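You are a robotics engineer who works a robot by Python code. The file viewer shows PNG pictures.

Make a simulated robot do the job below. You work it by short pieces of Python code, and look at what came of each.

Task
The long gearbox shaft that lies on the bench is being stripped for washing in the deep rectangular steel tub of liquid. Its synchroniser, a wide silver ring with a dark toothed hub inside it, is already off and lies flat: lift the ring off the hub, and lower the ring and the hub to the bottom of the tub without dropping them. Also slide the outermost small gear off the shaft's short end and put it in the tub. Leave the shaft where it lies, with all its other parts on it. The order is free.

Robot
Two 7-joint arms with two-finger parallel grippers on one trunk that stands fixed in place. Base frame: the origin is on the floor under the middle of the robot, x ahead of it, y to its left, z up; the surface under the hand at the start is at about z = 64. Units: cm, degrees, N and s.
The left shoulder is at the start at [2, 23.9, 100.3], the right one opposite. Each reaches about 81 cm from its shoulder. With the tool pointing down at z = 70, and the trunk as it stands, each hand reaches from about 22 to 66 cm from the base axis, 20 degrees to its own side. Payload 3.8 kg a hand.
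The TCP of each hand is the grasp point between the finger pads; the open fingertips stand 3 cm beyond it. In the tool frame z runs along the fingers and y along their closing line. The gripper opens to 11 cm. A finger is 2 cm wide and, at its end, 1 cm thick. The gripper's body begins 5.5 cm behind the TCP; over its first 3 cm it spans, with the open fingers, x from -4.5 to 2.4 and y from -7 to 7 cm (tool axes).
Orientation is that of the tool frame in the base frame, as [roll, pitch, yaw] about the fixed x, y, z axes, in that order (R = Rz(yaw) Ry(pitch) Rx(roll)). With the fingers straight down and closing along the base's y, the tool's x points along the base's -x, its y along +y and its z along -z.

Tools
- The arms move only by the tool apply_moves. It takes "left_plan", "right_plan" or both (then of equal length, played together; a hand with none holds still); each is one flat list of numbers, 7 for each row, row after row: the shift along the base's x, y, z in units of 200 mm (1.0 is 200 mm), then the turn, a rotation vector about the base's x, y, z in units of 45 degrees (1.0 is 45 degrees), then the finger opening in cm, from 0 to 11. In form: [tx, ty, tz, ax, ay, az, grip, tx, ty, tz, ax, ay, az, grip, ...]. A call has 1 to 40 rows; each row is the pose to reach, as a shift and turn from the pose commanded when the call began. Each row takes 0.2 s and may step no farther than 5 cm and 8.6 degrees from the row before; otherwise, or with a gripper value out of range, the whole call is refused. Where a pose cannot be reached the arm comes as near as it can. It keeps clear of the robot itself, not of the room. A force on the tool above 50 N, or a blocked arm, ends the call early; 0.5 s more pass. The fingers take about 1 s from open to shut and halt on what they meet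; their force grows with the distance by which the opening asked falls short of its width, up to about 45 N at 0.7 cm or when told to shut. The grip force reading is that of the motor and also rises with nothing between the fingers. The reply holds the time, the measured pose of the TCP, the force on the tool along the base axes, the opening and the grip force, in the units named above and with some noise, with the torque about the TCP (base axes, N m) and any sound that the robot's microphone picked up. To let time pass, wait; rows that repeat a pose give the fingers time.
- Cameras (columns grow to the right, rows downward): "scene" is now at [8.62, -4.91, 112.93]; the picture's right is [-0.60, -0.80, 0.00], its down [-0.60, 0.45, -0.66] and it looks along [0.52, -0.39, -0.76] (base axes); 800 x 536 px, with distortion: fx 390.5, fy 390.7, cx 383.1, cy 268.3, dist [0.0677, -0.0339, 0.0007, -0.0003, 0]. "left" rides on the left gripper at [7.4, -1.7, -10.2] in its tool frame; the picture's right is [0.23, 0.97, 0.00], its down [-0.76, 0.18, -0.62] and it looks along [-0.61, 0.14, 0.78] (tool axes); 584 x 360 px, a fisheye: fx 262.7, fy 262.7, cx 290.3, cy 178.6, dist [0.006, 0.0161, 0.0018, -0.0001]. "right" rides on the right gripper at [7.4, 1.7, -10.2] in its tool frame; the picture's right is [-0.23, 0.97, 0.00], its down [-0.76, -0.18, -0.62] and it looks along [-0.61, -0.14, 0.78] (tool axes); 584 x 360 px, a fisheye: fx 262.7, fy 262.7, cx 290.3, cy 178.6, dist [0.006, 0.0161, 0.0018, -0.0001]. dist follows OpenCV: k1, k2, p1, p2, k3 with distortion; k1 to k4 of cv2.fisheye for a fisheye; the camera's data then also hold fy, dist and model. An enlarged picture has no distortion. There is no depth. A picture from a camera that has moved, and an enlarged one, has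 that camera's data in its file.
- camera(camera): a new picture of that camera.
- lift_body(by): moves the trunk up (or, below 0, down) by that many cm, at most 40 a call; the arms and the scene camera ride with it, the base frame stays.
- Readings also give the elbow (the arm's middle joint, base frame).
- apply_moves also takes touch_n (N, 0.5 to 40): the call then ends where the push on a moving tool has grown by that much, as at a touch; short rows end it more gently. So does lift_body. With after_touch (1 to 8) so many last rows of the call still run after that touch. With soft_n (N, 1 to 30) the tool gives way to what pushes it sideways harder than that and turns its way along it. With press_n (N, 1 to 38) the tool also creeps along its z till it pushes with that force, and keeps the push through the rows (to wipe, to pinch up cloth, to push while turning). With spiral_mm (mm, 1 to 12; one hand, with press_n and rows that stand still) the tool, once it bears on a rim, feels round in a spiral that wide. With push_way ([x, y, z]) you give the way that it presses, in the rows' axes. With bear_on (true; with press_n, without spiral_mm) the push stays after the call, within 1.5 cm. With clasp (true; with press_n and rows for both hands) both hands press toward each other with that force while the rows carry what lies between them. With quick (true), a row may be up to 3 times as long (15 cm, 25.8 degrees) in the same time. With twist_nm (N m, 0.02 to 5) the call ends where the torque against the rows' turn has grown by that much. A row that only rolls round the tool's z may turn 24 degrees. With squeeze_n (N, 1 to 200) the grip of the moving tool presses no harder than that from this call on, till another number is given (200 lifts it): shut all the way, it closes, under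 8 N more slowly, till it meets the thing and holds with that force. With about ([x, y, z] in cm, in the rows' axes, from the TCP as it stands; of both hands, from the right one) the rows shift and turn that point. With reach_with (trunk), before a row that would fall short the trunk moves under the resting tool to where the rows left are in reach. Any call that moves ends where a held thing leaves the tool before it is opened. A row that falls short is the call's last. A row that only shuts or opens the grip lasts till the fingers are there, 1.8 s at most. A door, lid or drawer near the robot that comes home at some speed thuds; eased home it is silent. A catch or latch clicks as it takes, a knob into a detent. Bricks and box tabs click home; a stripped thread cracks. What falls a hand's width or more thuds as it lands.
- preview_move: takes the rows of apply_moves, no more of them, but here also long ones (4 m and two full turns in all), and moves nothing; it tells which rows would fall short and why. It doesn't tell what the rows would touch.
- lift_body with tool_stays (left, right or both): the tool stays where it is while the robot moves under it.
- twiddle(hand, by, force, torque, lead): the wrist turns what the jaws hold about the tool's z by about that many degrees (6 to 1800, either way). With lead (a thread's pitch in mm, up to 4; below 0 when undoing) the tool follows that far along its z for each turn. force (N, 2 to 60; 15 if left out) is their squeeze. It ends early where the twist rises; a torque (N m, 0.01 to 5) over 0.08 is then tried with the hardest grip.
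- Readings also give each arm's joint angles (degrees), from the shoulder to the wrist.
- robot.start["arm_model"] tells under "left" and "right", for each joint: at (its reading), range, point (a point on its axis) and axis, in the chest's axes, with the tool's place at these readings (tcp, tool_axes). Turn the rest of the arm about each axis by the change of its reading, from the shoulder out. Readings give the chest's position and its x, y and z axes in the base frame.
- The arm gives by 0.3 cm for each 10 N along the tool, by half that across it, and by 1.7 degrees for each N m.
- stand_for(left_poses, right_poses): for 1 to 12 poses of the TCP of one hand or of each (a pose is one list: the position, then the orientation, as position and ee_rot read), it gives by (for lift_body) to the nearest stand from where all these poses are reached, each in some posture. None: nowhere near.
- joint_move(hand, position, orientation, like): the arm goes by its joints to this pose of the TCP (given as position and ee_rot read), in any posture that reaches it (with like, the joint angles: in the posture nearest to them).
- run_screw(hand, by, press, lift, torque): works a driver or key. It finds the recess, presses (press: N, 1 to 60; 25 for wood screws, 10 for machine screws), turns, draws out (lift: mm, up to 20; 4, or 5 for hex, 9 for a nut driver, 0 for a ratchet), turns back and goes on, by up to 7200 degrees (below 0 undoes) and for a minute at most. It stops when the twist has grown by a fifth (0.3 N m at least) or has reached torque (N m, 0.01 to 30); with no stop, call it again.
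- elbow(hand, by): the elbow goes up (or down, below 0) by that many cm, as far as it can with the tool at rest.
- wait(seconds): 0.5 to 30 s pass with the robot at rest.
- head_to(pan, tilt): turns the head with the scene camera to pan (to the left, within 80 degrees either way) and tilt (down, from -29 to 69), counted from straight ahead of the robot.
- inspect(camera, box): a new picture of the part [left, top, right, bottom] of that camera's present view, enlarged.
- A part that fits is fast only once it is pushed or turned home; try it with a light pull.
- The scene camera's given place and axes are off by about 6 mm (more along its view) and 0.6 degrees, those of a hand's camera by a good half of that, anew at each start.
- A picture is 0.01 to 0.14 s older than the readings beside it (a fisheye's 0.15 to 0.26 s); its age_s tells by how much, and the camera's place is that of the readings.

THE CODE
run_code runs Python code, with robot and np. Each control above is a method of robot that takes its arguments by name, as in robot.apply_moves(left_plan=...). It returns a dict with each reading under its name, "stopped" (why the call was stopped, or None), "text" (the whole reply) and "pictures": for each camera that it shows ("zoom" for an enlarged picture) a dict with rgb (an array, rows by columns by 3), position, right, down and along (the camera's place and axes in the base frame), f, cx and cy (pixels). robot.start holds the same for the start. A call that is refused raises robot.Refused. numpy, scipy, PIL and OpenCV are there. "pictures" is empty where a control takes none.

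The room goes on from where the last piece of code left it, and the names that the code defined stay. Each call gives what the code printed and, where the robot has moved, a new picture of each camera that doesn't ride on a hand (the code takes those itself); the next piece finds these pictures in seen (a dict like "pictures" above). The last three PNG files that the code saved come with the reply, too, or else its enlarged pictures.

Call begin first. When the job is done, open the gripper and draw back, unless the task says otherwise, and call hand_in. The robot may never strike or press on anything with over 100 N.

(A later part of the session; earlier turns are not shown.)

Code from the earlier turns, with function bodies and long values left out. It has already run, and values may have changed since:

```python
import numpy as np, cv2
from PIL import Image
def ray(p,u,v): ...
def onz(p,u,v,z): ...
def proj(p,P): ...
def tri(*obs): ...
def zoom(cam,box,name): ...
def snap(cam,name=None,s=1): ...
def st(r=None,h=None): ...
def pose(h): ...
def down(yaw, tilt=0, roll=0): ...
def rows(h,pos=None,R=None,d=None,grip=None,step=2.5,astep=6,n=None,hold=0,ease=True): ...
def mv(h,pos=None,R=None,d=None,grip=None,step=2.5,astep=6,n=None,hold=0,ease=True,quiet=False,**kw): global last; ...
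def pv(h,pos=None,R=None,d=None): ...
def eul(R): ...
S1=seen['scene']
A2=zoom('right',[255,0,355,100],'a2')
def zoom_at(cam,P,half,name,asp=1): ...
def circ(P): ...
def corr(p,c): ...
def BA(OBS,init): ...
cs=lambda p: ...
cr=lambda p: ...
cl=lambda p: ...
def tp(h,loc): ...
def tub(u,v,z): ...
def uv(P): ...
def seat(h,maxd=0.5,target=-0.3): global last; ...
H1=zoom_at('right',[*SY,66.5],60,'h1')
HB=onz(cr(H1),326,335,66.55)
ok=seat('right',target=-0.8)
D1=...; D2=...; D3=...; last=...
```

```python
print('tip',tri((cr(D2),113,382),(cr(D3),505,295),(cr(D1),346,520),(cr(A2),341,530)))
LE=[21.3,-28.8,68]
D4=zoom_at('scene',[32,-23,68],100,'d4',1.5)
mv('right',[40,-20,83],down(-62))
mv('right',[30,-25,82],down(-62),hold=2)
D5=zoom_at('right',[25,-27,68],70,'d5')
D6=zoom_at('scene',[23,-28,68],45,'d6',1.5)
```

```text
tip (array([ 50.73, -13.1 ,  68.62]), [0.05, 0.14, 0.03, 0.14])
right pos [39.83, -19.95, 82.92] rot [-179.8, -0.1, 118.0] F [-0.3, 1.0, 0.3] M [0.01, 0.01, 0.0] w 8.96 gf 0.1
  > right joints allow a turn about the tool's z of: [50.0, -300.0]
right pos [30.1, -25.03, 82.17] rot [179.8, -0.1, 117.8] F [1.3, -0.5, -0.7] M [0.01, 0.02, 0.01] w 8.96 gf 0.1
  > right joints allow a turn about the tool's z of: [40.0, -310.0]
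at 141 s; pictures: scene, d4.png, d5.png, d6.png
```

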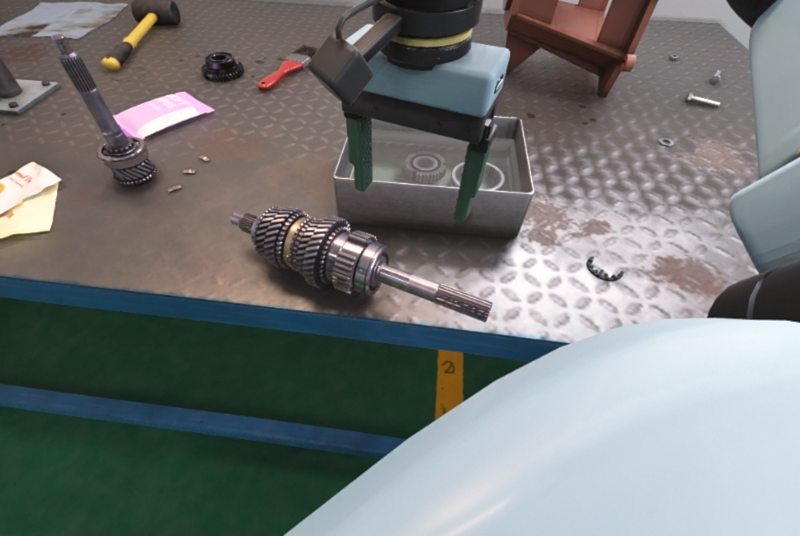

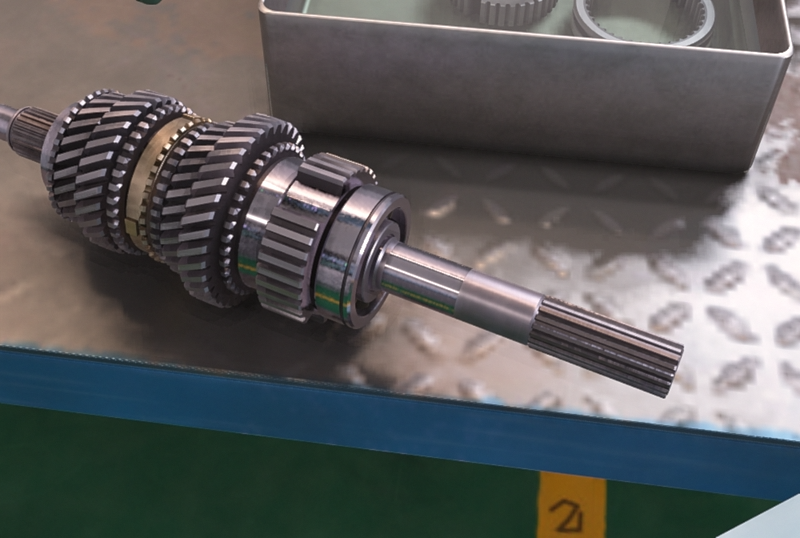

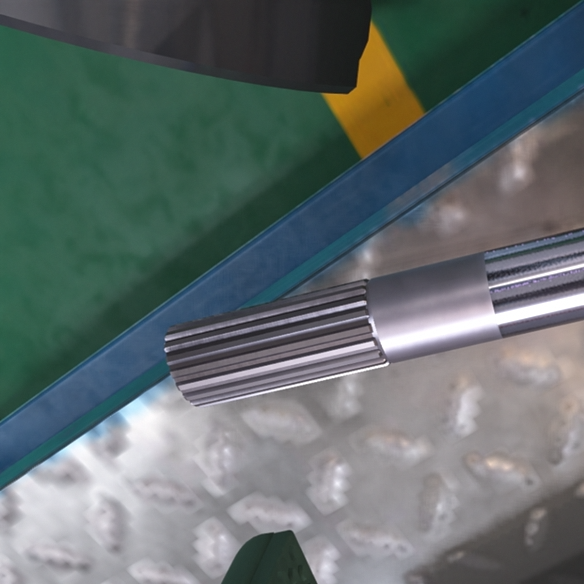

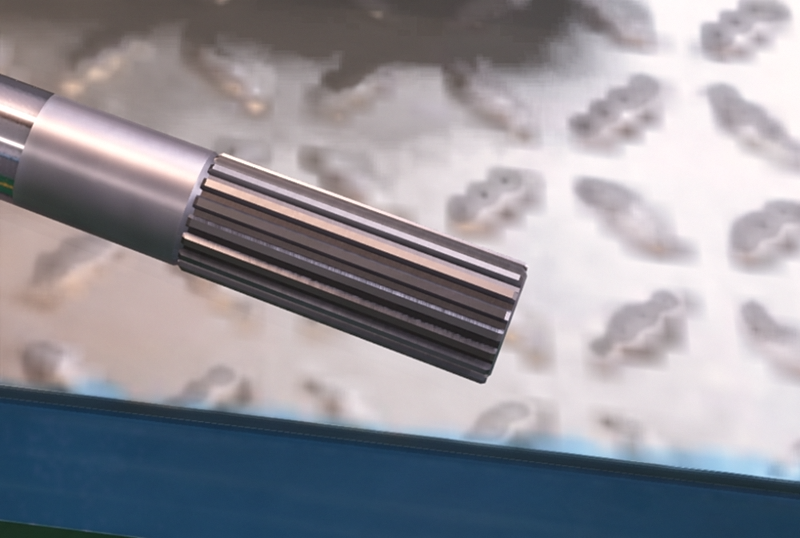

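```python
mv('right',[33,-26,83],down(28))
mv('right',[29,-29,82],down(118),hold=2)
D7=zoom_at('right',[25,-27,68],70,'d7')
print('end',tri((cr(D5),184,366),(cs(D6),506,322)))
print('step',tri((cr(D5),379,321),(cs(D6),197,208)))
print('step2',tri((cr(D5),492,296),(cs(D6),33,148)))
```

```text
right pos [32.99, -26.05, 82.9] rot [180.0, 0.0, -152.0] F [-0.8, -0.3, 0.5] M [0.01, 0.02, 0.0] w 8.96 gf 0.1
  > right joints allow a turn about the tool's z of: [130.0, -210.0]
right pos [29.05, -28.98, 82.13] rot [-179.6, -0.1, -61.9] F [0.7, 0.1, 0.1] M [0.01, -0.02, 0.01] w 8.96 gf 0.0
  > right joints allow a turn about the tool's z of: [220.0, -120.0]
end (array([ 20.6 , -28.59,  68.33]), [0.05, 0.05])
step (array([ 25.82, -25.89,  68.35]), [0.06, 0.06])
step2 (array([ 28.71, -24.39,  68.39]), [0.12, 0.12])
at 151 s; pictures: scene, d7.png
```

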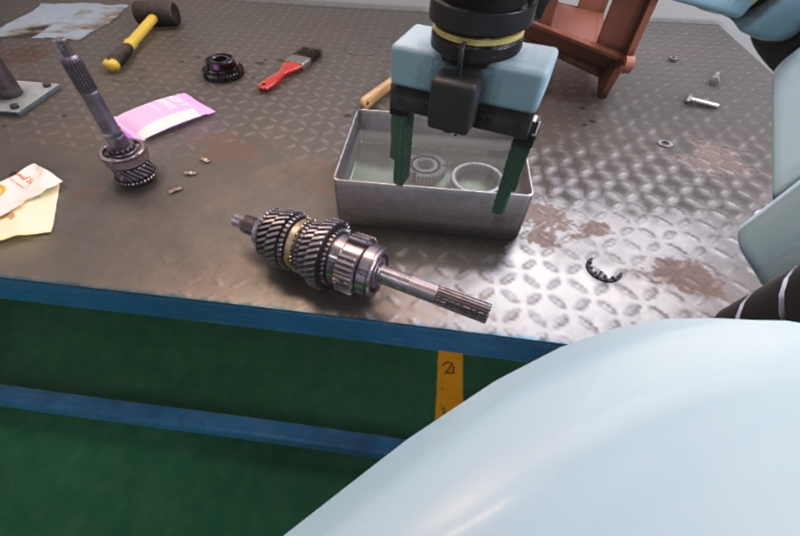

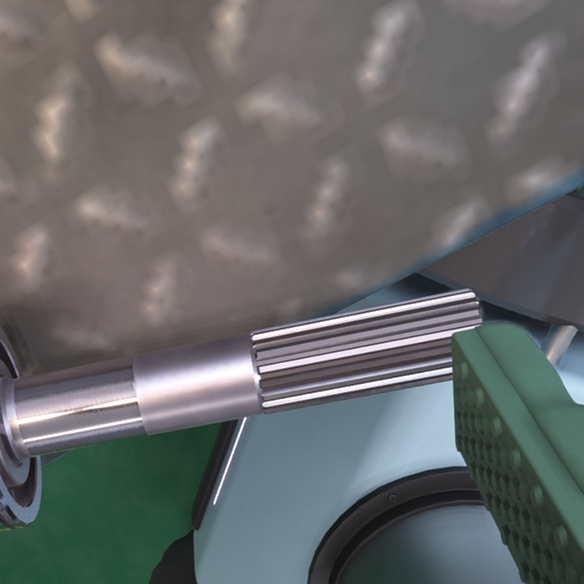

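```python
s1=tri((cr(D5),379,321),(cr(D7),257,373)); s2=tri((cr(D5),492,296),(cr(D7),140,396)); print(s1,s2)
TIP=np.array([50.73,-13.1,68.62])
ax=TIP-s1[0]; ax/=np.linalg.norm(ax); print(ax,np.degrees(np.arctan2(ax[1],ax[0])),np.degrees(np.arcsin(ax[2])))
def axial(p,u,v):
    o,d=ray(p,u,v)
    A=np.stack([ax,-d],1); t=np.linalg.lstsq(A,o-TIP,rcond=None)[0]
    return round(t[0],2),round(float(np.linalg.norm(TIP+t[0]*ax-o-t[1]*d)),2)
for n,p,pts in [('D2',D2,dict(cone=[(272,238),(302,435)],coneb=[(305,227),(337,435)],dog=[(312,184),(351,464)],hel_f=[(326,182),(360,460)],hel_b=[(378,171),(415,450)],g2=[(395,137),(428,468)],spl=[(175,317),(190,416)])),
 ('D3',D3,dict(cone=[(297,230),(336,437)],dog=[(241,198),(298,482)],hel_b=[(178,215),(240,492)],g2=[(155,193),(225,522)])),
 ('D1',D1,dict(cone=[(225,369),(395,334)],dog=[(180,332),(431,276)],hel_b=[(166,266),(423,207)],g2=[(137,253),(441,186)]))]:
    for k,v in pts.items(): print(n,k,[axial(cr(p),*q) for q in v])
```

```text
(array([ 25.73, -25.92,  68.48]), [0.08, 0.08]) (array([ 28.61, -24.46,  68.57]), [0.04, 0.04])
[0.89 0.46 0.  ] 27.148751118288164 0.2855036117666575
D2 cone [(np.float64(-4.55), 2.34), (np.float64(-4.5), 2.21)]
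D2 coneb [(np.float64(-5.35), 2.4), (np.float64(-5.37), 2.39)]
D2 dog [(np.float64(-5.63), 3.21), (np.float64(-5.6), 3.17)]
D2 hel_f [(np.float64(-5.95), 3.18), (np.float64(-5.84), 3.12)]
D2 hel_b [(np.float64(-7.13), 3.13), (np.float64(-7.23), 3.16)]
D2 g2 [(np.float64(-7.56), 3.69), (np.float64(-7.48), 3.66)]
D2 spl [(np.float64(-1.9), 1.18), (np.float64(-1.76), 1.16)]
D3 cone [(np.float64(-4.6), 2.35), (np.float64(-4.57), 2.27)]
D3 dog [(np.float64(-5.69), 3.23), (np.float64(-5.7), 3.15)]
D3 hel_b [(np.float64(-7.17), 3.21), (np.float64(-7.2), 3.1)]
D3 g2 [(np.float64(-7.54), 3.73), (np.float64(-7.72), 3.75)]
D1 cone [(np.float64(-4.56), 2.31), (np.float64(-4.48), 2.14)]
D1 dog [(np.float64(-5.66), 3.2), (np.float64(-5.61), 3.21)]
D1 hel_b [(np.float64(-7.16), 3.14), (np.float64(-7.11), 3.24)]
D1 g2 [(np.float64(-7.56), 3.74), (np.float64(-7.44), 3.71)]
at 151 s; pictures: none, as the robot has not moved
```

```python
for p_,q in [(cs(D4),(0,346)),(cs(D4),(400,388)),(cs(D4),(799,437)),(cr(D2),(310,583)),(cr(D2),(490,497)),(cs(S1),(0,273)),(cs(S1),(200,295))]:
    P=onz(p_,*q,64); print(P,round(P[0]-P[1],2))
YAW=27.2; ax=np.array([np.cos(np.radians(YAW)),np.sin(np.radians(YAW)),0]); lat=np.array([-ax[1],ax[0],0])
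GC=TIP+ax*-6.05; GC[2]=68.58; print(GC)
mv('right',[36,-24,83],down(60))
mv('right',[GC[0]+2,GC[1]+1,80],down(YAW),hold=1)
print(last['right_joint angles'])
pv('right',[52.8,-1.4,72],down(-45,90))
print(robot.stand_for(right_poses=[[52.8,-1.4,65.3]+eul(down(-45,90)),[52.8,-1.4,75]+eul(down(-45,90)),[54,-2.6,67.4]+eul(down(0))])['text'])
print(robot.stand_for(right_poses=[[52.8,-1.4,65.5]+eul(down(135,-90))])['text'])
st()
```

```text
[41.56 -7.83 64.  ] 49.39
[ 28.78 -21.02  64.  ] 49.8
[ 16.5  -33.17  64.  ] 49.68
[42.76 -6.6  64.  ] 49.36
[ 37.99 -11.2   64.  ] 49.19
[62.85 13.16 64.  ] 49.69
[44.85 -4.92 64.  ] 49.78
[ 45.35 -15.87  68.58]
right pos [35.96, -24.0, 82.96] rot [179.6, 0.2, -120.1] F [0.3, -0.1, 0.1] M [0.0, 0.02, -0.02] w 8.96 gf 0.0
  > right joints allow a turn about the tool's z of: [170.0, -180.0]
right pos [47.43, -14.73, 79.95] rot [-179.8, 0.1, -152.6] F [-0.2, -0.1, -0.2] M [0.02, 0.0, 0.04] w 8.96 gf 0.0
  > right joints allow a turn about the tool's z of: [140.0, -200.0]
[100.7, 33.0, -90.5, 92.7, 99.1, -95.0, 32.6]
every row is in reach
solution.py:74: UserWarning: Gimbal lock detected. Setting third angle to zero since it is not possible to uniquely determine all angles.
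by: 0.0
by: 0.0
left pos [31.86, 22.05, 82.0] rot [180.0, 0.0, 150.0] F [-0.4, 0.2, 0.5] M [0.01, 0.0, -0.03] w 11.0 gf 0.0
right pos [47.43, -14.73, 79.95] rot [-179.8, 0.1, -152.6] F [-0.2, -0.1, -0.2] M [0.02, 0.0, 0.04] w 8.96 gf 0.0
  > right joints allow a turn about the tool's z of: [140.0, -200.0]
at 156 s; pictures: scene
```

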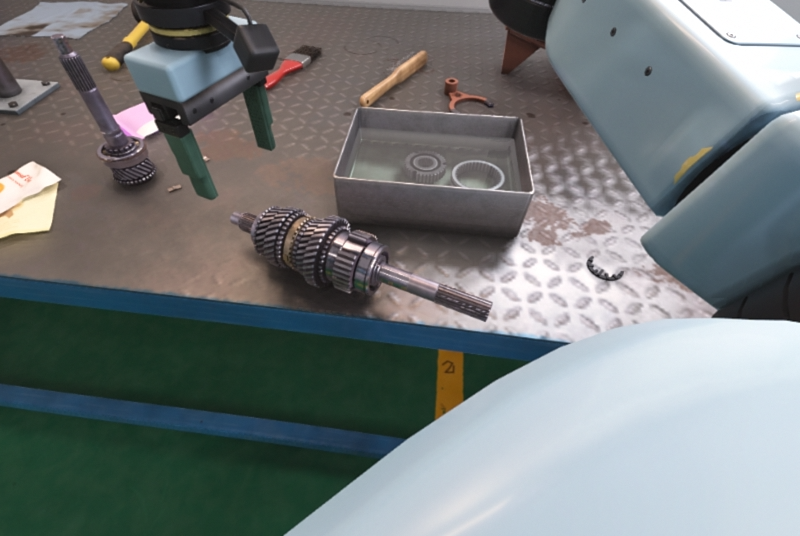

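```python
mv('left',[24,38,86],down(0))
Gp=GC+0.05*ax
mv('right',[Gp[0],Gp[1],76],down(YAW),hold=1)
mv('right',[Gp[0],Gp[1],70.3],down(YAW),step=1,touch_n=3)
for i in range(3):
    p0,R0_=pose('right'); e=np.array([Gp[0],Gp[1],70.3])-p0; er=(down(YAW)*R0_.inv()).magnitude()*57.3
    if np.linalg.norm(e)<0.08 and er<0.3: break
    mv('right',[Gp[0],Gp[1],70.3],down(YAW),n=1,hold=2,quiet=True)
last=robot.wait(seconds=0.5); st(last,'right')
E1=zoom('right',[190,20,420,250],'e1')
E2=zoom_at('scene',GC,45,'e2',1.5)
```

```text
left pos [23.89, 38.01, 86.01] rot [179.9, 0.4, -179.9] F [0.0, -0.1, 0.1] M [0.0, 0.02, 0.0] w 11.0 gf 0.2
  > left joints allow a turn about the tool's z of: [220.0, -120.0]
right pos [45.37, -15.74, 75.93] rot [179.8, -0.2, -153.0] F [-0.1, 1.1, -1.4] M [0.0, -0.05, 0.0] w 8.96 gf 0.1
  > right joints allow a turn about the tool's z of: [140.0, -200.0]
right pos [45.45, -15.89, 70.3] rot [-179.8, 0.0, -153.0] F [0.6, 0.0, 0.2] M [-0.03, 0.01, 0.0] w 8.96 gf 0.0
  > right joints allow a turn about the tool's z of: [130.0, -200.0]
right pos [45.45, -15.89, 70.32] rot [-179.8, 0.0, -153.0] F [-0.3, 0.4, 1.1] M [0.06, 0.03, 0.0] w 8.96 gf 0.1
at 163 s; pictures: scene, e1.png, e2.png
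```

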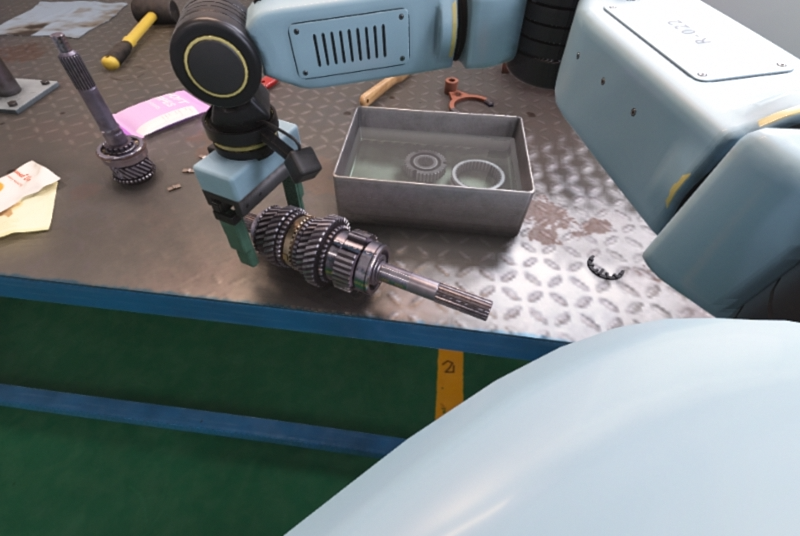

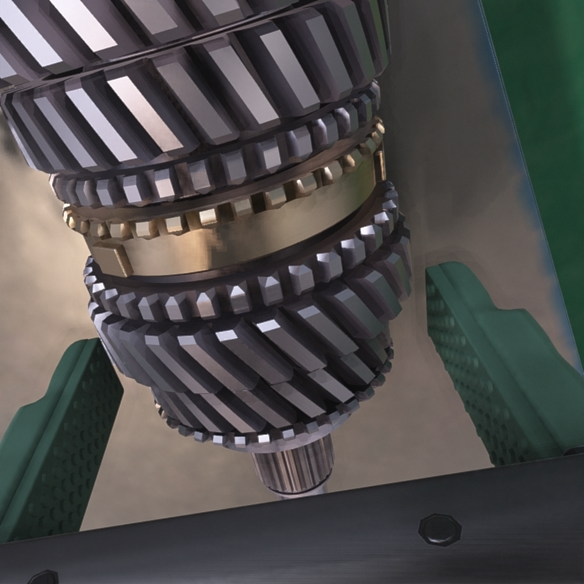

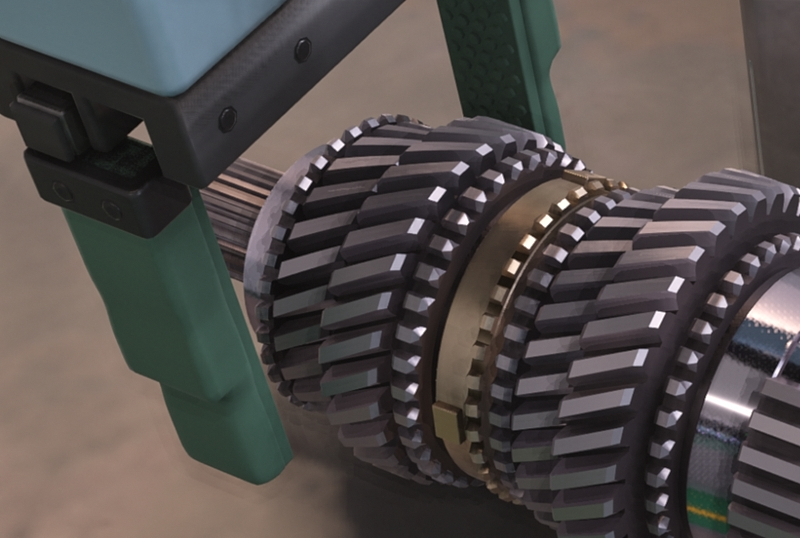

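```python
mv('right',grip=7.9,n=2,hold=2,squeeze_n=12)
mv('right',grip=7.0,n=2,hold=3,squeeze_n=12)
E1=zoom('right',[210,60,390,240],'e1')
E2=zoom_at('scene',GC,45,'e2',1.5)
def overlay(p,q,name):
    im=np.ascontiguousarray(p['rgb']).copy()
    for a,r,c in [(-5.65,3.2,(0,255,0)),(-7.2,3.17,(255,255,0)),(-7.55,3.73,(255,0,0)),(-4.55,2.27,(0,255,255))]:
        t=np.linspace(-0.3,np.pi+0.3,50); C=TIP+ax*a; C[2]=68.58
        for x in proj(q,C+r*(np.outer(np.cos(t),lat)+np.outer(np.sin(t),[0,0,1]))): cv2.circle(im,(int(x[0]),int(x[1])),1,c,-1)
    w=last['right_width']/2
    for s in(1,-1):
        pts=proj(q,[tp('right',[x,s*w,z]) for x,z in[(1,-1),(1,3),(-1,3),(-1,-1)]]).astype(np.int32)
        cv2.polylines(im,[pts],False,(255,0,255),1)
    Image.fromarray(im).save(name+'.png')
overlay(E1,cr(E1),'e1');overlay(E2,cs(E2),'e2')
```

```text
right pos [45.46, -15.88, 70.33] rot [-179.8, 0.0, -153.0] F [-0.3, -0.3, -0.1] M [0.01, 0.01, 0.01] w 8.14 gf 0.0
  > right joints allow a turn about the tool's z of: [130.0, -200.0]
right pos [45.45, -15.88, 70.33] rot [-179.8, 0.0, -153.0] F [-0.5, 0.6, -0.5] M [0.03, 0.04, -0.03] w 6.99 gf 0.0
  > right joints allow a turn about the tool's z of: [130.0, -200.0]
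at 167 s; pictures: scene, e1.png, e2.png
```

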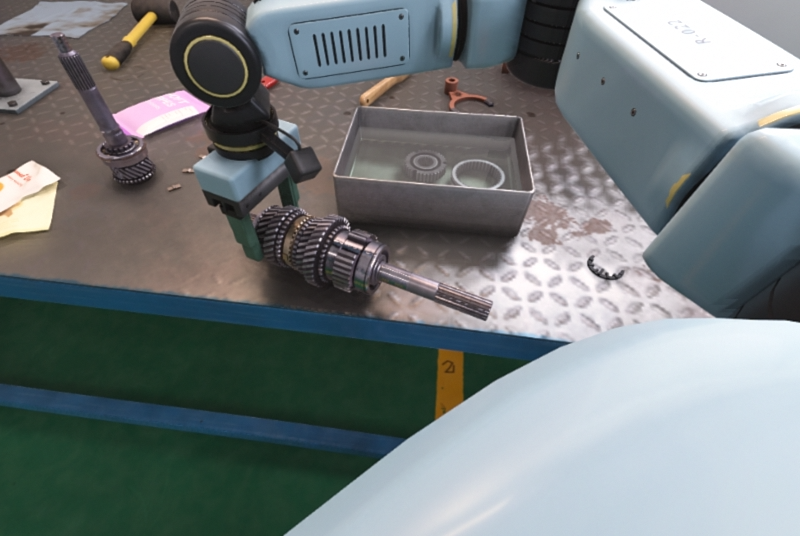

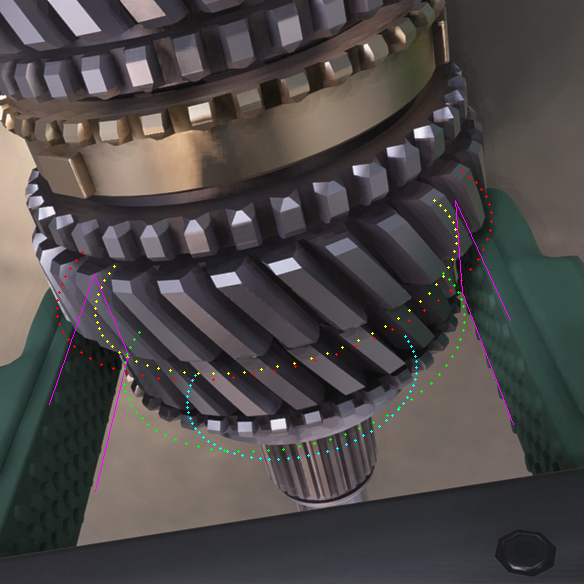

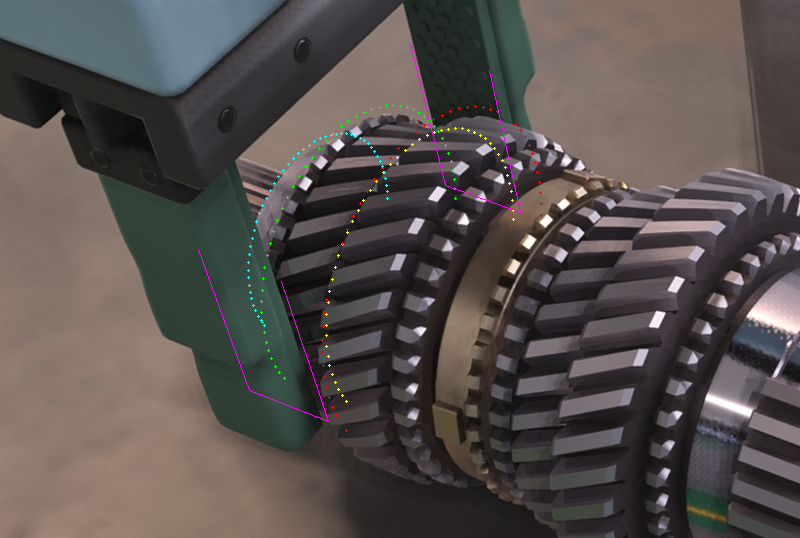

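```python
mv('right',grip=0,n=1,hold=5,squeeze_n=25)
last=robot.wait(seconds=1); st(last,'right')
F=np.array(last['right_ft_force']); print('ax,lat,z',F@ax,F@lat,F[2])
mv('right',d=ax*1.0,n=8,hold=4,ease=False,touch_n=9)
F=np.array(last['right_ft_force']); print('ax,lat,z',F@ax,F@lat,F[2])
E3=zoom('right',[210,60,390,240],'e1')
E4=zoom_at('scene',GC,45,'e2',1.5)
```

```text
right pos [45.44, -15.84, 70.32] rot [-179.8, 0.0, -153.0] F [-0.2, 0.8, -0.1] M [0.0, 0.0, 0.01] w 6.55 gf 21.9
  > right joints allow a turn about the tool's z of: [130.0, -200.0]
right pos [45.44, -15.85, 70.32] rot [-179.8, 0.0, -153.0] F [0.5, 0.4, -0.7] M [-0.01, -0.01, 0.0] w 6.55 gf 21.8
ax,lat,z 0.6275473574691265 0.12721758578717193 -0.7
right pos [46.4, -15.42, 70.34] rot [-179.8, 0.0, -153.0] F [0.5, 0.8, 0.7] M [0.0, -0.02, 0.01] w 6.55 gf 21.9
  > right joints allow a turn about the tool's z of: [130.0, -200.0]
ax,lat,z 0.8103865282926042 0.482984135103691 0.7
at 172 s; pictures: scene, e1.png, e2.png
```

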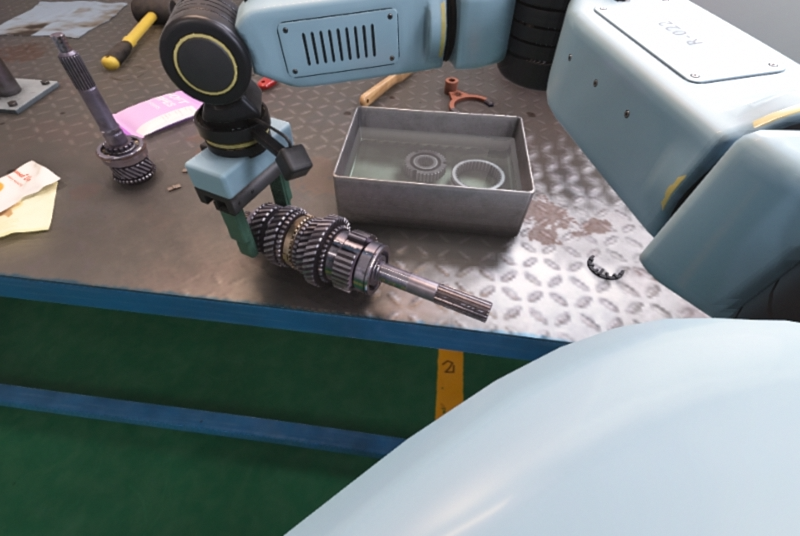

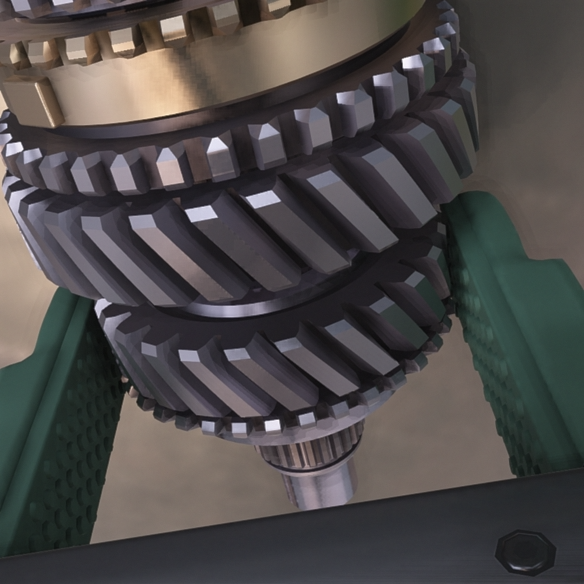

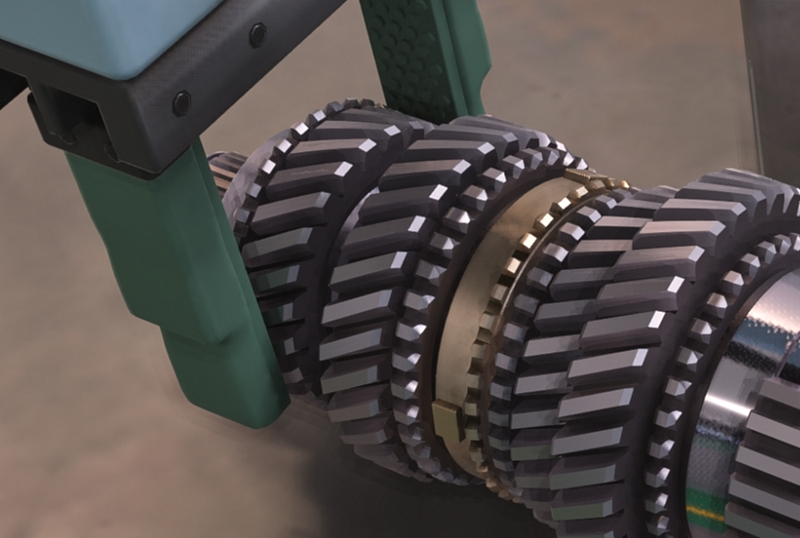

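```python
for i in range(3):
    mv('right',d=ax*1.0,n=6,hold=3,ease=False,touch_n=8,quiet=True)
    F=np.array(last['right_ft_force']); print(last['right_position'],'ax,lat,z',np.array([F@ax,F@lat,F[2]]),last['right_moment'],last['stopped'])
    if last['stopped']: break
E3=zoom('right',[210,40,390,220],'e1')
E4=zoom_at('scene',GC,45,'e2',1.5)
```

```text
[47.17, -15.03, 70.35] ax,lat,z [-0.4  -0.13 -0.1 ] [0.01, 0.01, -0.02] None
[48.1, -14.63, 70.28] ax,lat,z [0.45 0.44 0.4 ] [-0.01, 0.0, 0.0] None
[49.04, -14.07, 70.36] ax,lat,z [ 0.18 -0.09 -0.7 ] [0.01, 0.01, -0.01] None
at 179 s; pictures: scene, e1.png, e2.png
```

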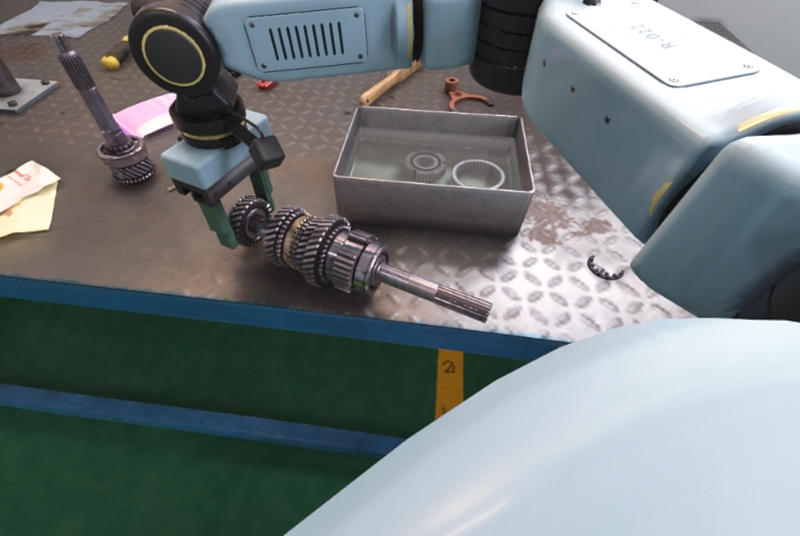

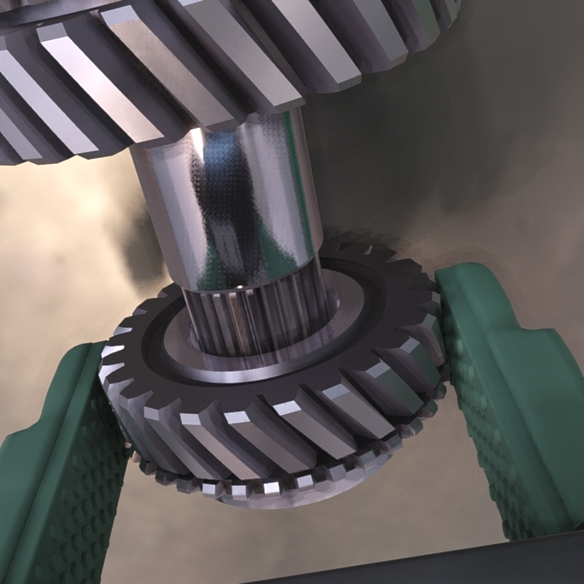

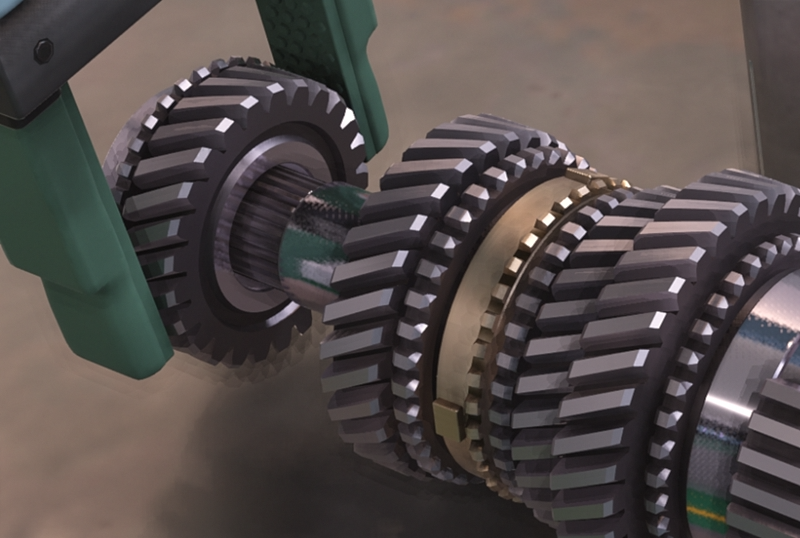

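```python
for i in range(5):
    mv('right',d=ax*1.0,n=6,hold=3,ease=False,touch_n=8,quiet=True)
    F=np.array(last['right_ft_force']); print(last['right_position'],'ax,lat,z',np.array([F@ax,F@lat,F[2]]),last['right_moment'],last['right_width'],last['stopped'])
    if last['stopped']: break
E3=zoom('right',[210,40,390,220],'e1')
E4=zoom_at('scene',GC+ax*4,50,'e2',1.5)
```

```text
[49.74, -13.7, 70.33] ax,lat,z [-0.04  0.36  0.2 ] [-0.02, 0.01, -0.02] 6.55 None
[50.77, -13.02, 70.33] ax,lat,z [ 0.04 -0.13  0.5 ] [0.01, -0.01, -0.01] 6.55 None
[51.64, -12.77, 70.33] ax,lat,z [-0.36 -0.49  0.2 ] [0.01, -0.05, -0.02] 6.55 None
[52.53, -12.3, 70.3] ax,lat,z [ 0.44 -0.23  0.7 ] [-0.01, 0.02, -0.01] 6.55 None
[53.42, -11.82, 70.35] ax,lat,z [-0.18 -0.13  0.3 ] [0.04, -0.04, -0.01] 6.55 None
at 189 s; pictures: scene, e1.png, e2.png
```

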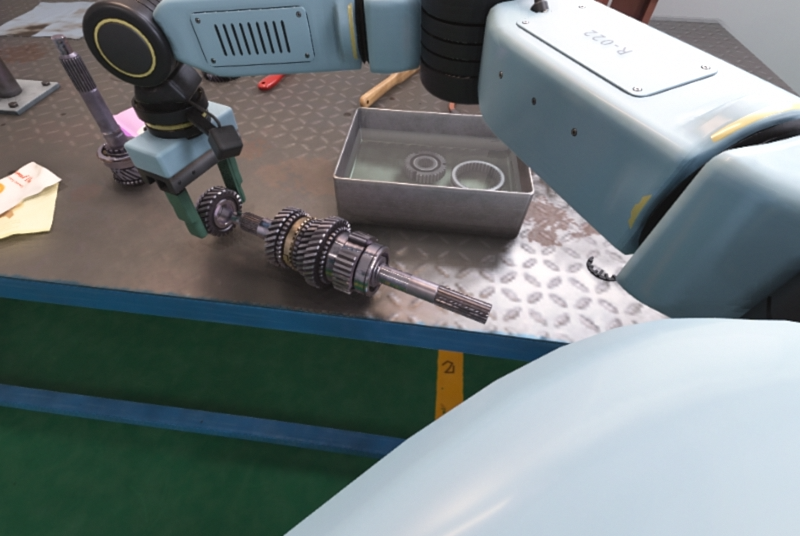

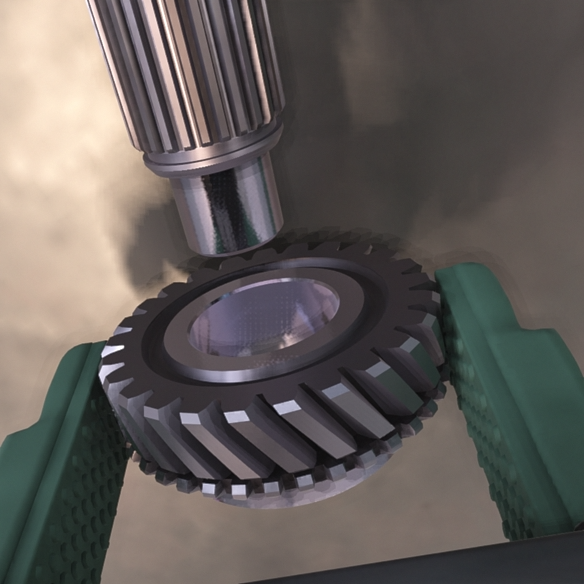

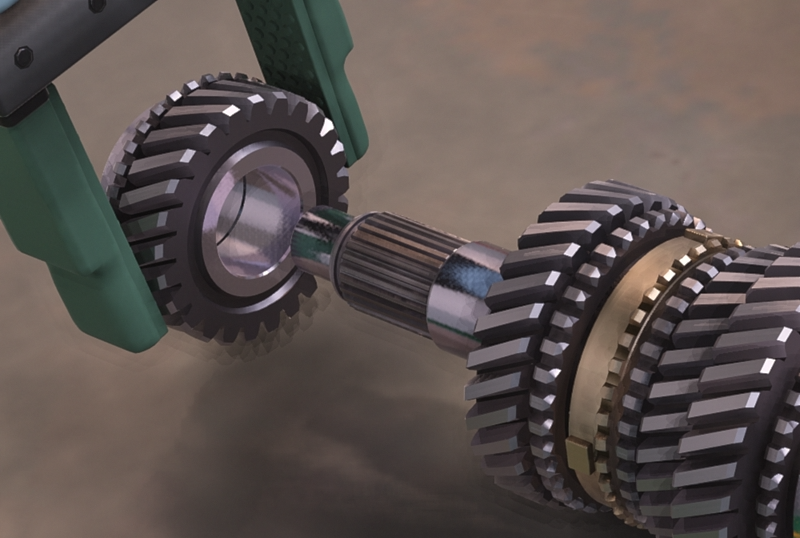

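```python
for i in range(2):
    mv('right',d=ax*1.0,n=6,hold=3,ease=False,touch_n=8,quiet=True)
    F=np.array(last['right_ft_force']); print(last['right_position'],'ax,lat,z',np.array([F@ax,F@lat,F[2]]),last['right_moment'],last['right_width'],last['stopped'])
    if last['stopped']: break
mv('right',d=[0,0,0.6],n=6,hold=4,ease=False,touch_n=8)
last=robot.wait(seconds=1.5); st(last,'right')
E3=zoom('right',[210,40,390,220],'e1')
```

```text
[54.43, -11.4, 70.31] ax,lat,z [ 0.75 -1.17 -0.2 ] [0.0, -0.01, 0.0] 6.55 None
[55.2, -10.89, 70.31] ax,lat,z [-0.45 -0.44 -0.4 ] [0.02, -0.02, 0.01] 6.55 None
right pos [55.2, -10.92, 70.93] rot [-179.8, 0.0, -153.0] F [-0.2, -0.6, -4.2] M [0.0, -0.01, 0.0] w 6.55 gf 21.8
  > right joints allow a turn about the tool's z of: [150.0, -190.0]
right pos [55.2, -10.91, 70.96] rot [-179.9, 0.1, -152.9] F [-0.3, -0.7, -3.6] M [0.0, 0.0, 0.02] w 6.55 gf 22.2
at 197 s; pictures: scene, e1.png
```

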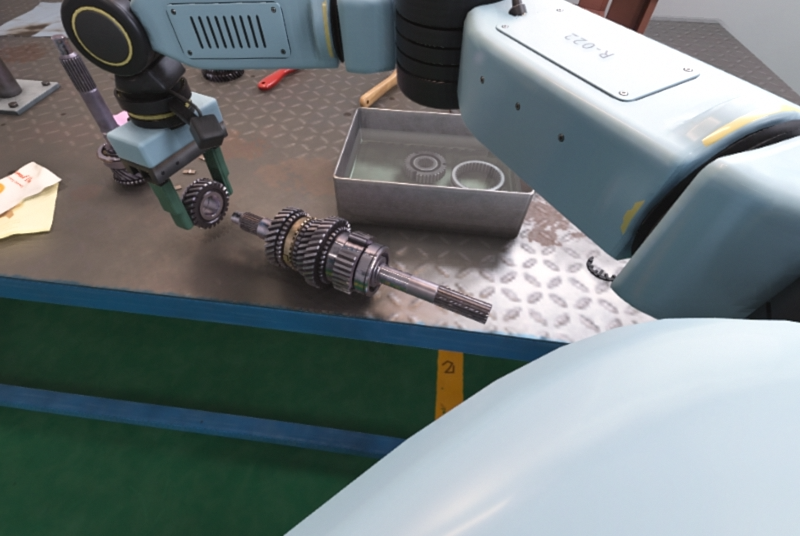

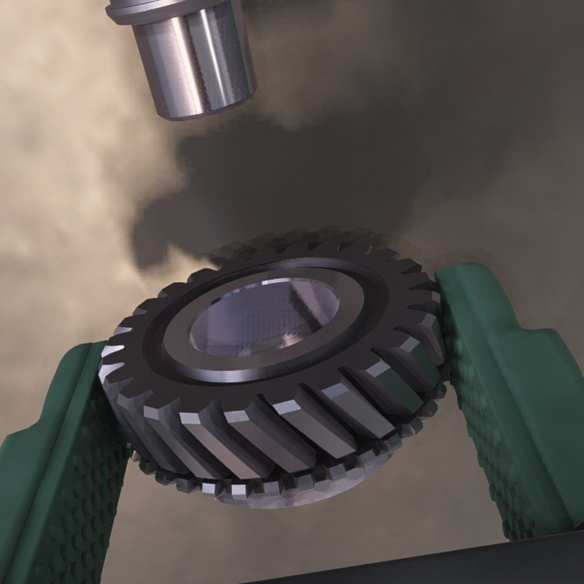

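```python
mv('right',d=[0,0,9],step=1.5,squeeze_n=35,grip=0)
fw=np.array([1,-1,0])/np.sqrt(2)
LC=np.array([53.6,-2.9,0])   # gear centre on the bench
print('edge dist',(LC[0]-LC[1]-49.65)/np.sqrt(2))
LT=LC-1.85*fw
mv('right',[LT[0],LT[1],80],down(-45),step=2,astep=5)
pv('right',[LT[0],LT[1],78],down(-45,88))
mv('right',[LT[0],LT[1],78],down(-45,88),astep=4,hold=2)
print(last['right_joint angles'],last['right_elbow'])
pv('right',[LT[0],LT[1],65.2],down(-45,88))
E3=zoom('right',[210,40,390,220],'e1')
p=snap('right','r3',2)
```

```text
right pos [55.26, -10.86, 80.05] rot [-179.9, 0.0, -152.9] F [1.3, 0.4, -2.9] M [-0.02, 0.01, 0.0] w 6.54 gf 35.5
  > right joints allow a turn about the tool's z of: [150.0, -190.0]
edge dist 4.843681451127852
right pos [52.2, -1.67, 79.93] rot [-179.7, 0.0, 135.3] F [-0.6, -0.1, -3.5] M [0.01, -0.01, 0.01] w 6.54 gf 35.4
  > right joints allow a turn about the tool's z of: [70.0, -270.0]
every row is in reach
right pos [52.38, -1.6, 77.87] rot [173.7, 88.1, 128.9] F [0.4, -0.3, -3.7] M [0.04, 0.07, -0.02] w 6.54 gf 34.9
  > right joints allow a turn about the tool's z of: [40.0, -310.0]
[104.3, -19.3, -132.4, 75.3, 54.9, -113.2, 134.8] [31.22, -10.74, 96.28]
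every row is in reach
at 211 s; pictures: scene, e1.png, r3.png
```

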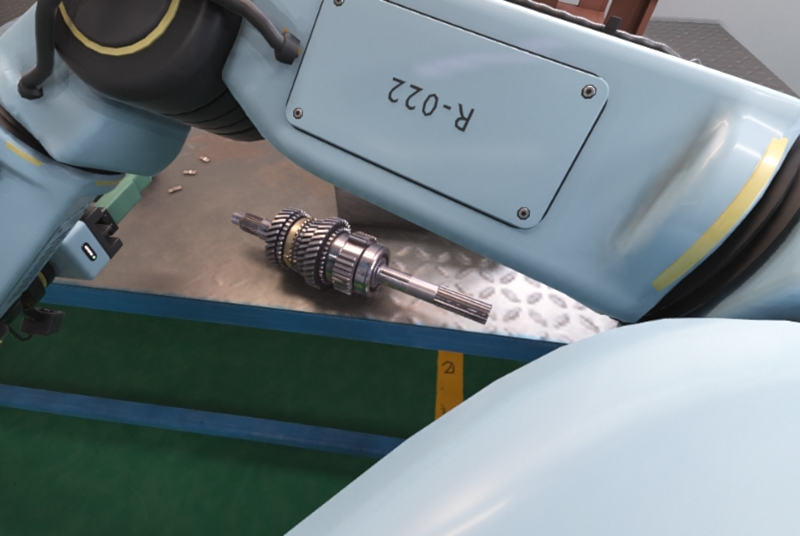

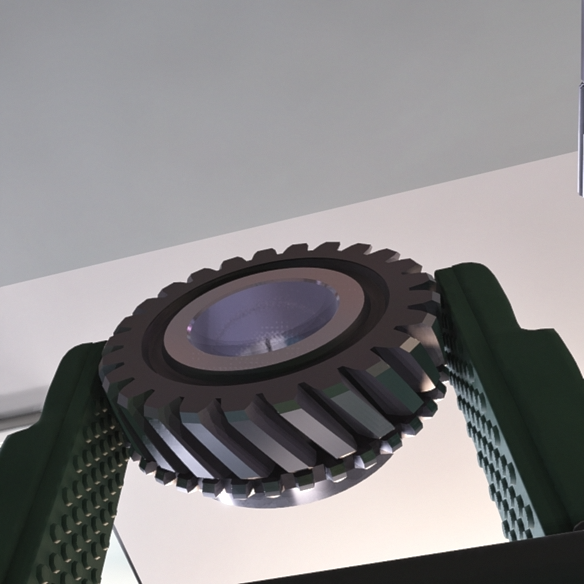

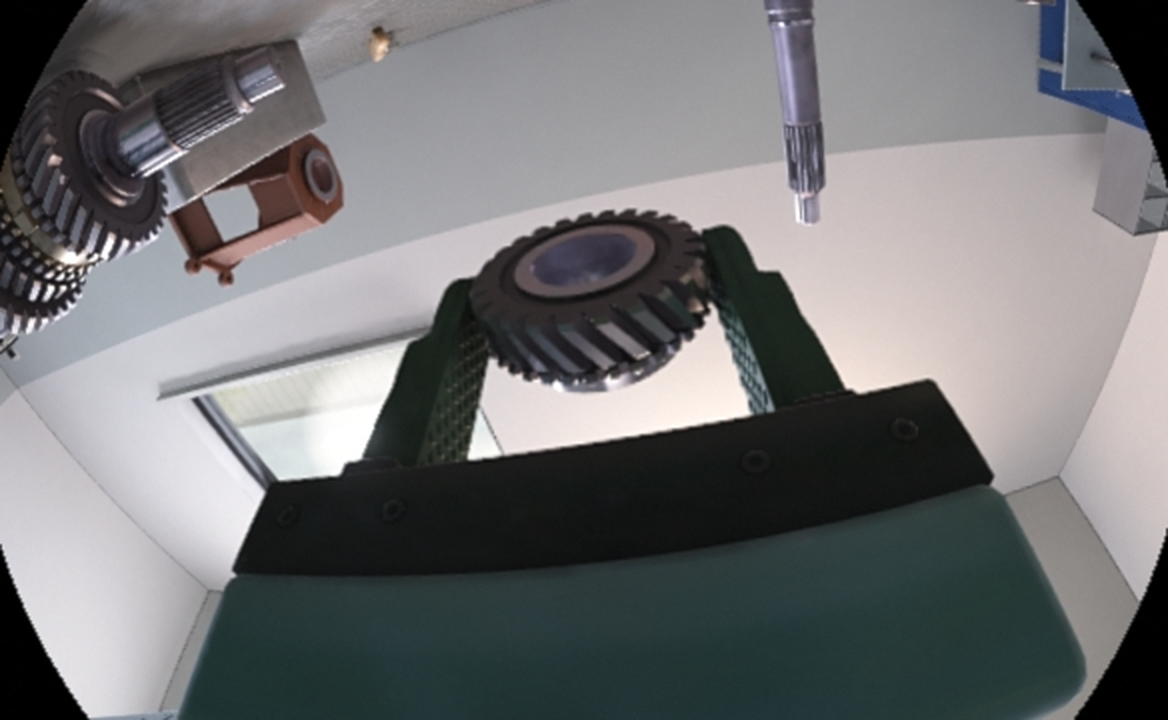

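```python
mv('right',[LT[0],LT[1],72],down(-45,88),step=1,touch_n=4)
if not last['stopped']: mv('right',[LT[0],LT[1],67.2],down(-45,88),step=0.8,touch_n=4)
print(last['right_joint angles'],last['right_elbow'])
robot.head_to(pan=-5,tilt=45)
p=snap('right','r3',2)
E4=zoom_at('scene',[LT[0]-3,LT[1]+3,65],80,'e2',1.5)
```

```text
right pos [52.15, -1.53, 71.89] rot [175.2, 87.9, 130.1] F [-0.5, -0.1, -4.4] M [0.08, 0.03, 0.01] w 6.54 gf 35.7
  > right joints allow a turn about the tool's z of: [30.0, -310.0]
right pos [52.31, -1.64, 67.33] rot [-173.1, 87.9, 142.2] F [0.1, 0.6, -4.8] M [0.07, 0.04, -0.02] w 6.54 gf 35.7
  > right joints allow a turn about the tool's z of: [40.0, -310.0]
[84.2, -19.0, -131.7, 63.1, 38.8, -114.7, 133.4] [31.35, -11.05, 85.63]
at 218 s; pictures: scene, r3.png, e2.png
```

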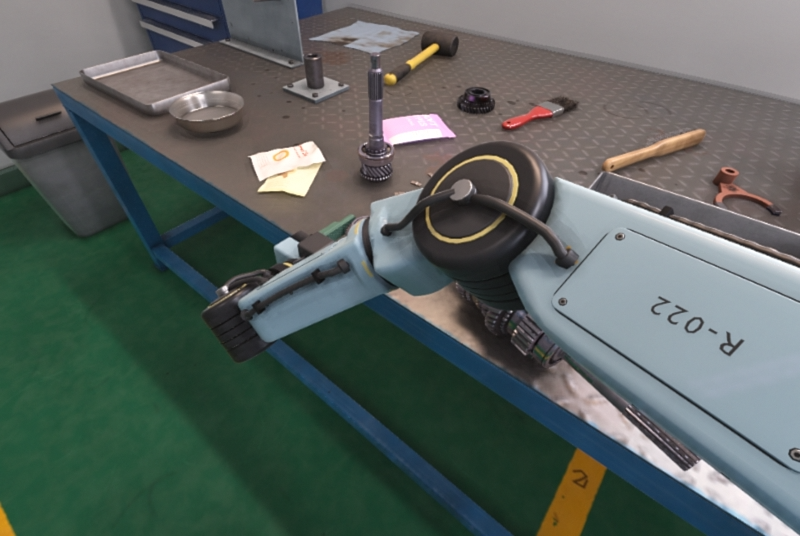

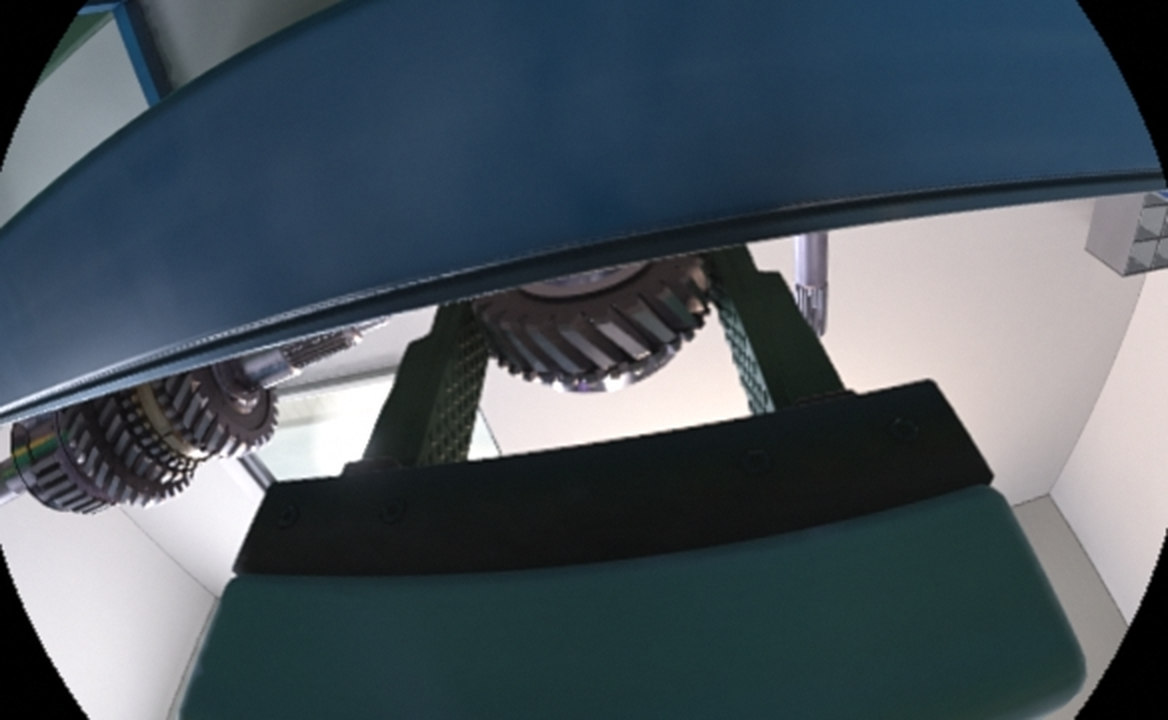

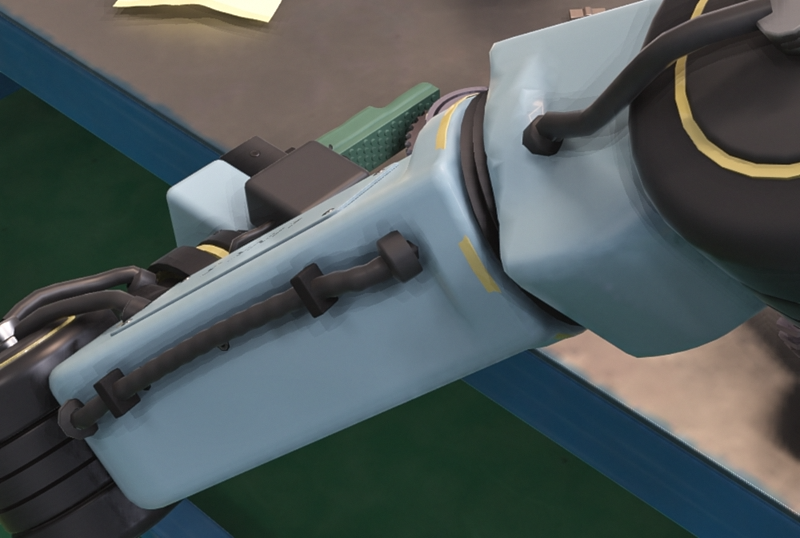

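```python
mv('right',d=[0,0,-2.4],n=24,ease=False,touch_n=3)
last=robot.wait(seconds=1); st(last,'right'); print(last['right_elbow'])
ok=seat('right',target=-0.8); st(last,'right'); print(ok)
E4=zoom_at('scene',[LT[0],LT[1],65],45,'e2',1.5)
```

```text
right pos [52.38, -1.53, 65.27] rot [-172.5, 87.9, 142.8] F [-0.7, 0.2, -3.1] M [0.04, 0.03, -0.02] w 6.54 gf 35.9
STOPPED stopped in row 23 (right hand): the force on the tool changed by as much as was asked; the commanded pose now lies on the row's line, as far along as the tool got
  > right joints allow a turn about the tool's z of: [40.0, -310.0]
  > stopped in row 23 (right hand): the force on the tool changed by as much as was asked; the commanded pose now lies on the row's line, as far along as the tool got
right pos [52.39, -1.54, 65.28] rot [-172.9, 88.0, 142.4] F [-0.2, -0.7, -4.4] M [0.04, 0.09, 0.01] w 6.54 gf 35.8
[30.88, -11.55, 82.75]
[52.41, -1.56, 65.26] [0.2, 0.4, -1.0]
[52.41, -1.56, 65.25] [-0.2, 0.2, 1.8]
right pos [52.41, -1.56, 65.25] rot [-172.5, 88.2, 142.6] F [-0.2, 0.2, 1.8] M [-0.06, -0.03, 0.0] w 6.54 gf 35.4
  > right joints allow a turn about the tool's z of: [40.0, -310.0]
True
at 226 s; pictures: scene, e2.png
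```

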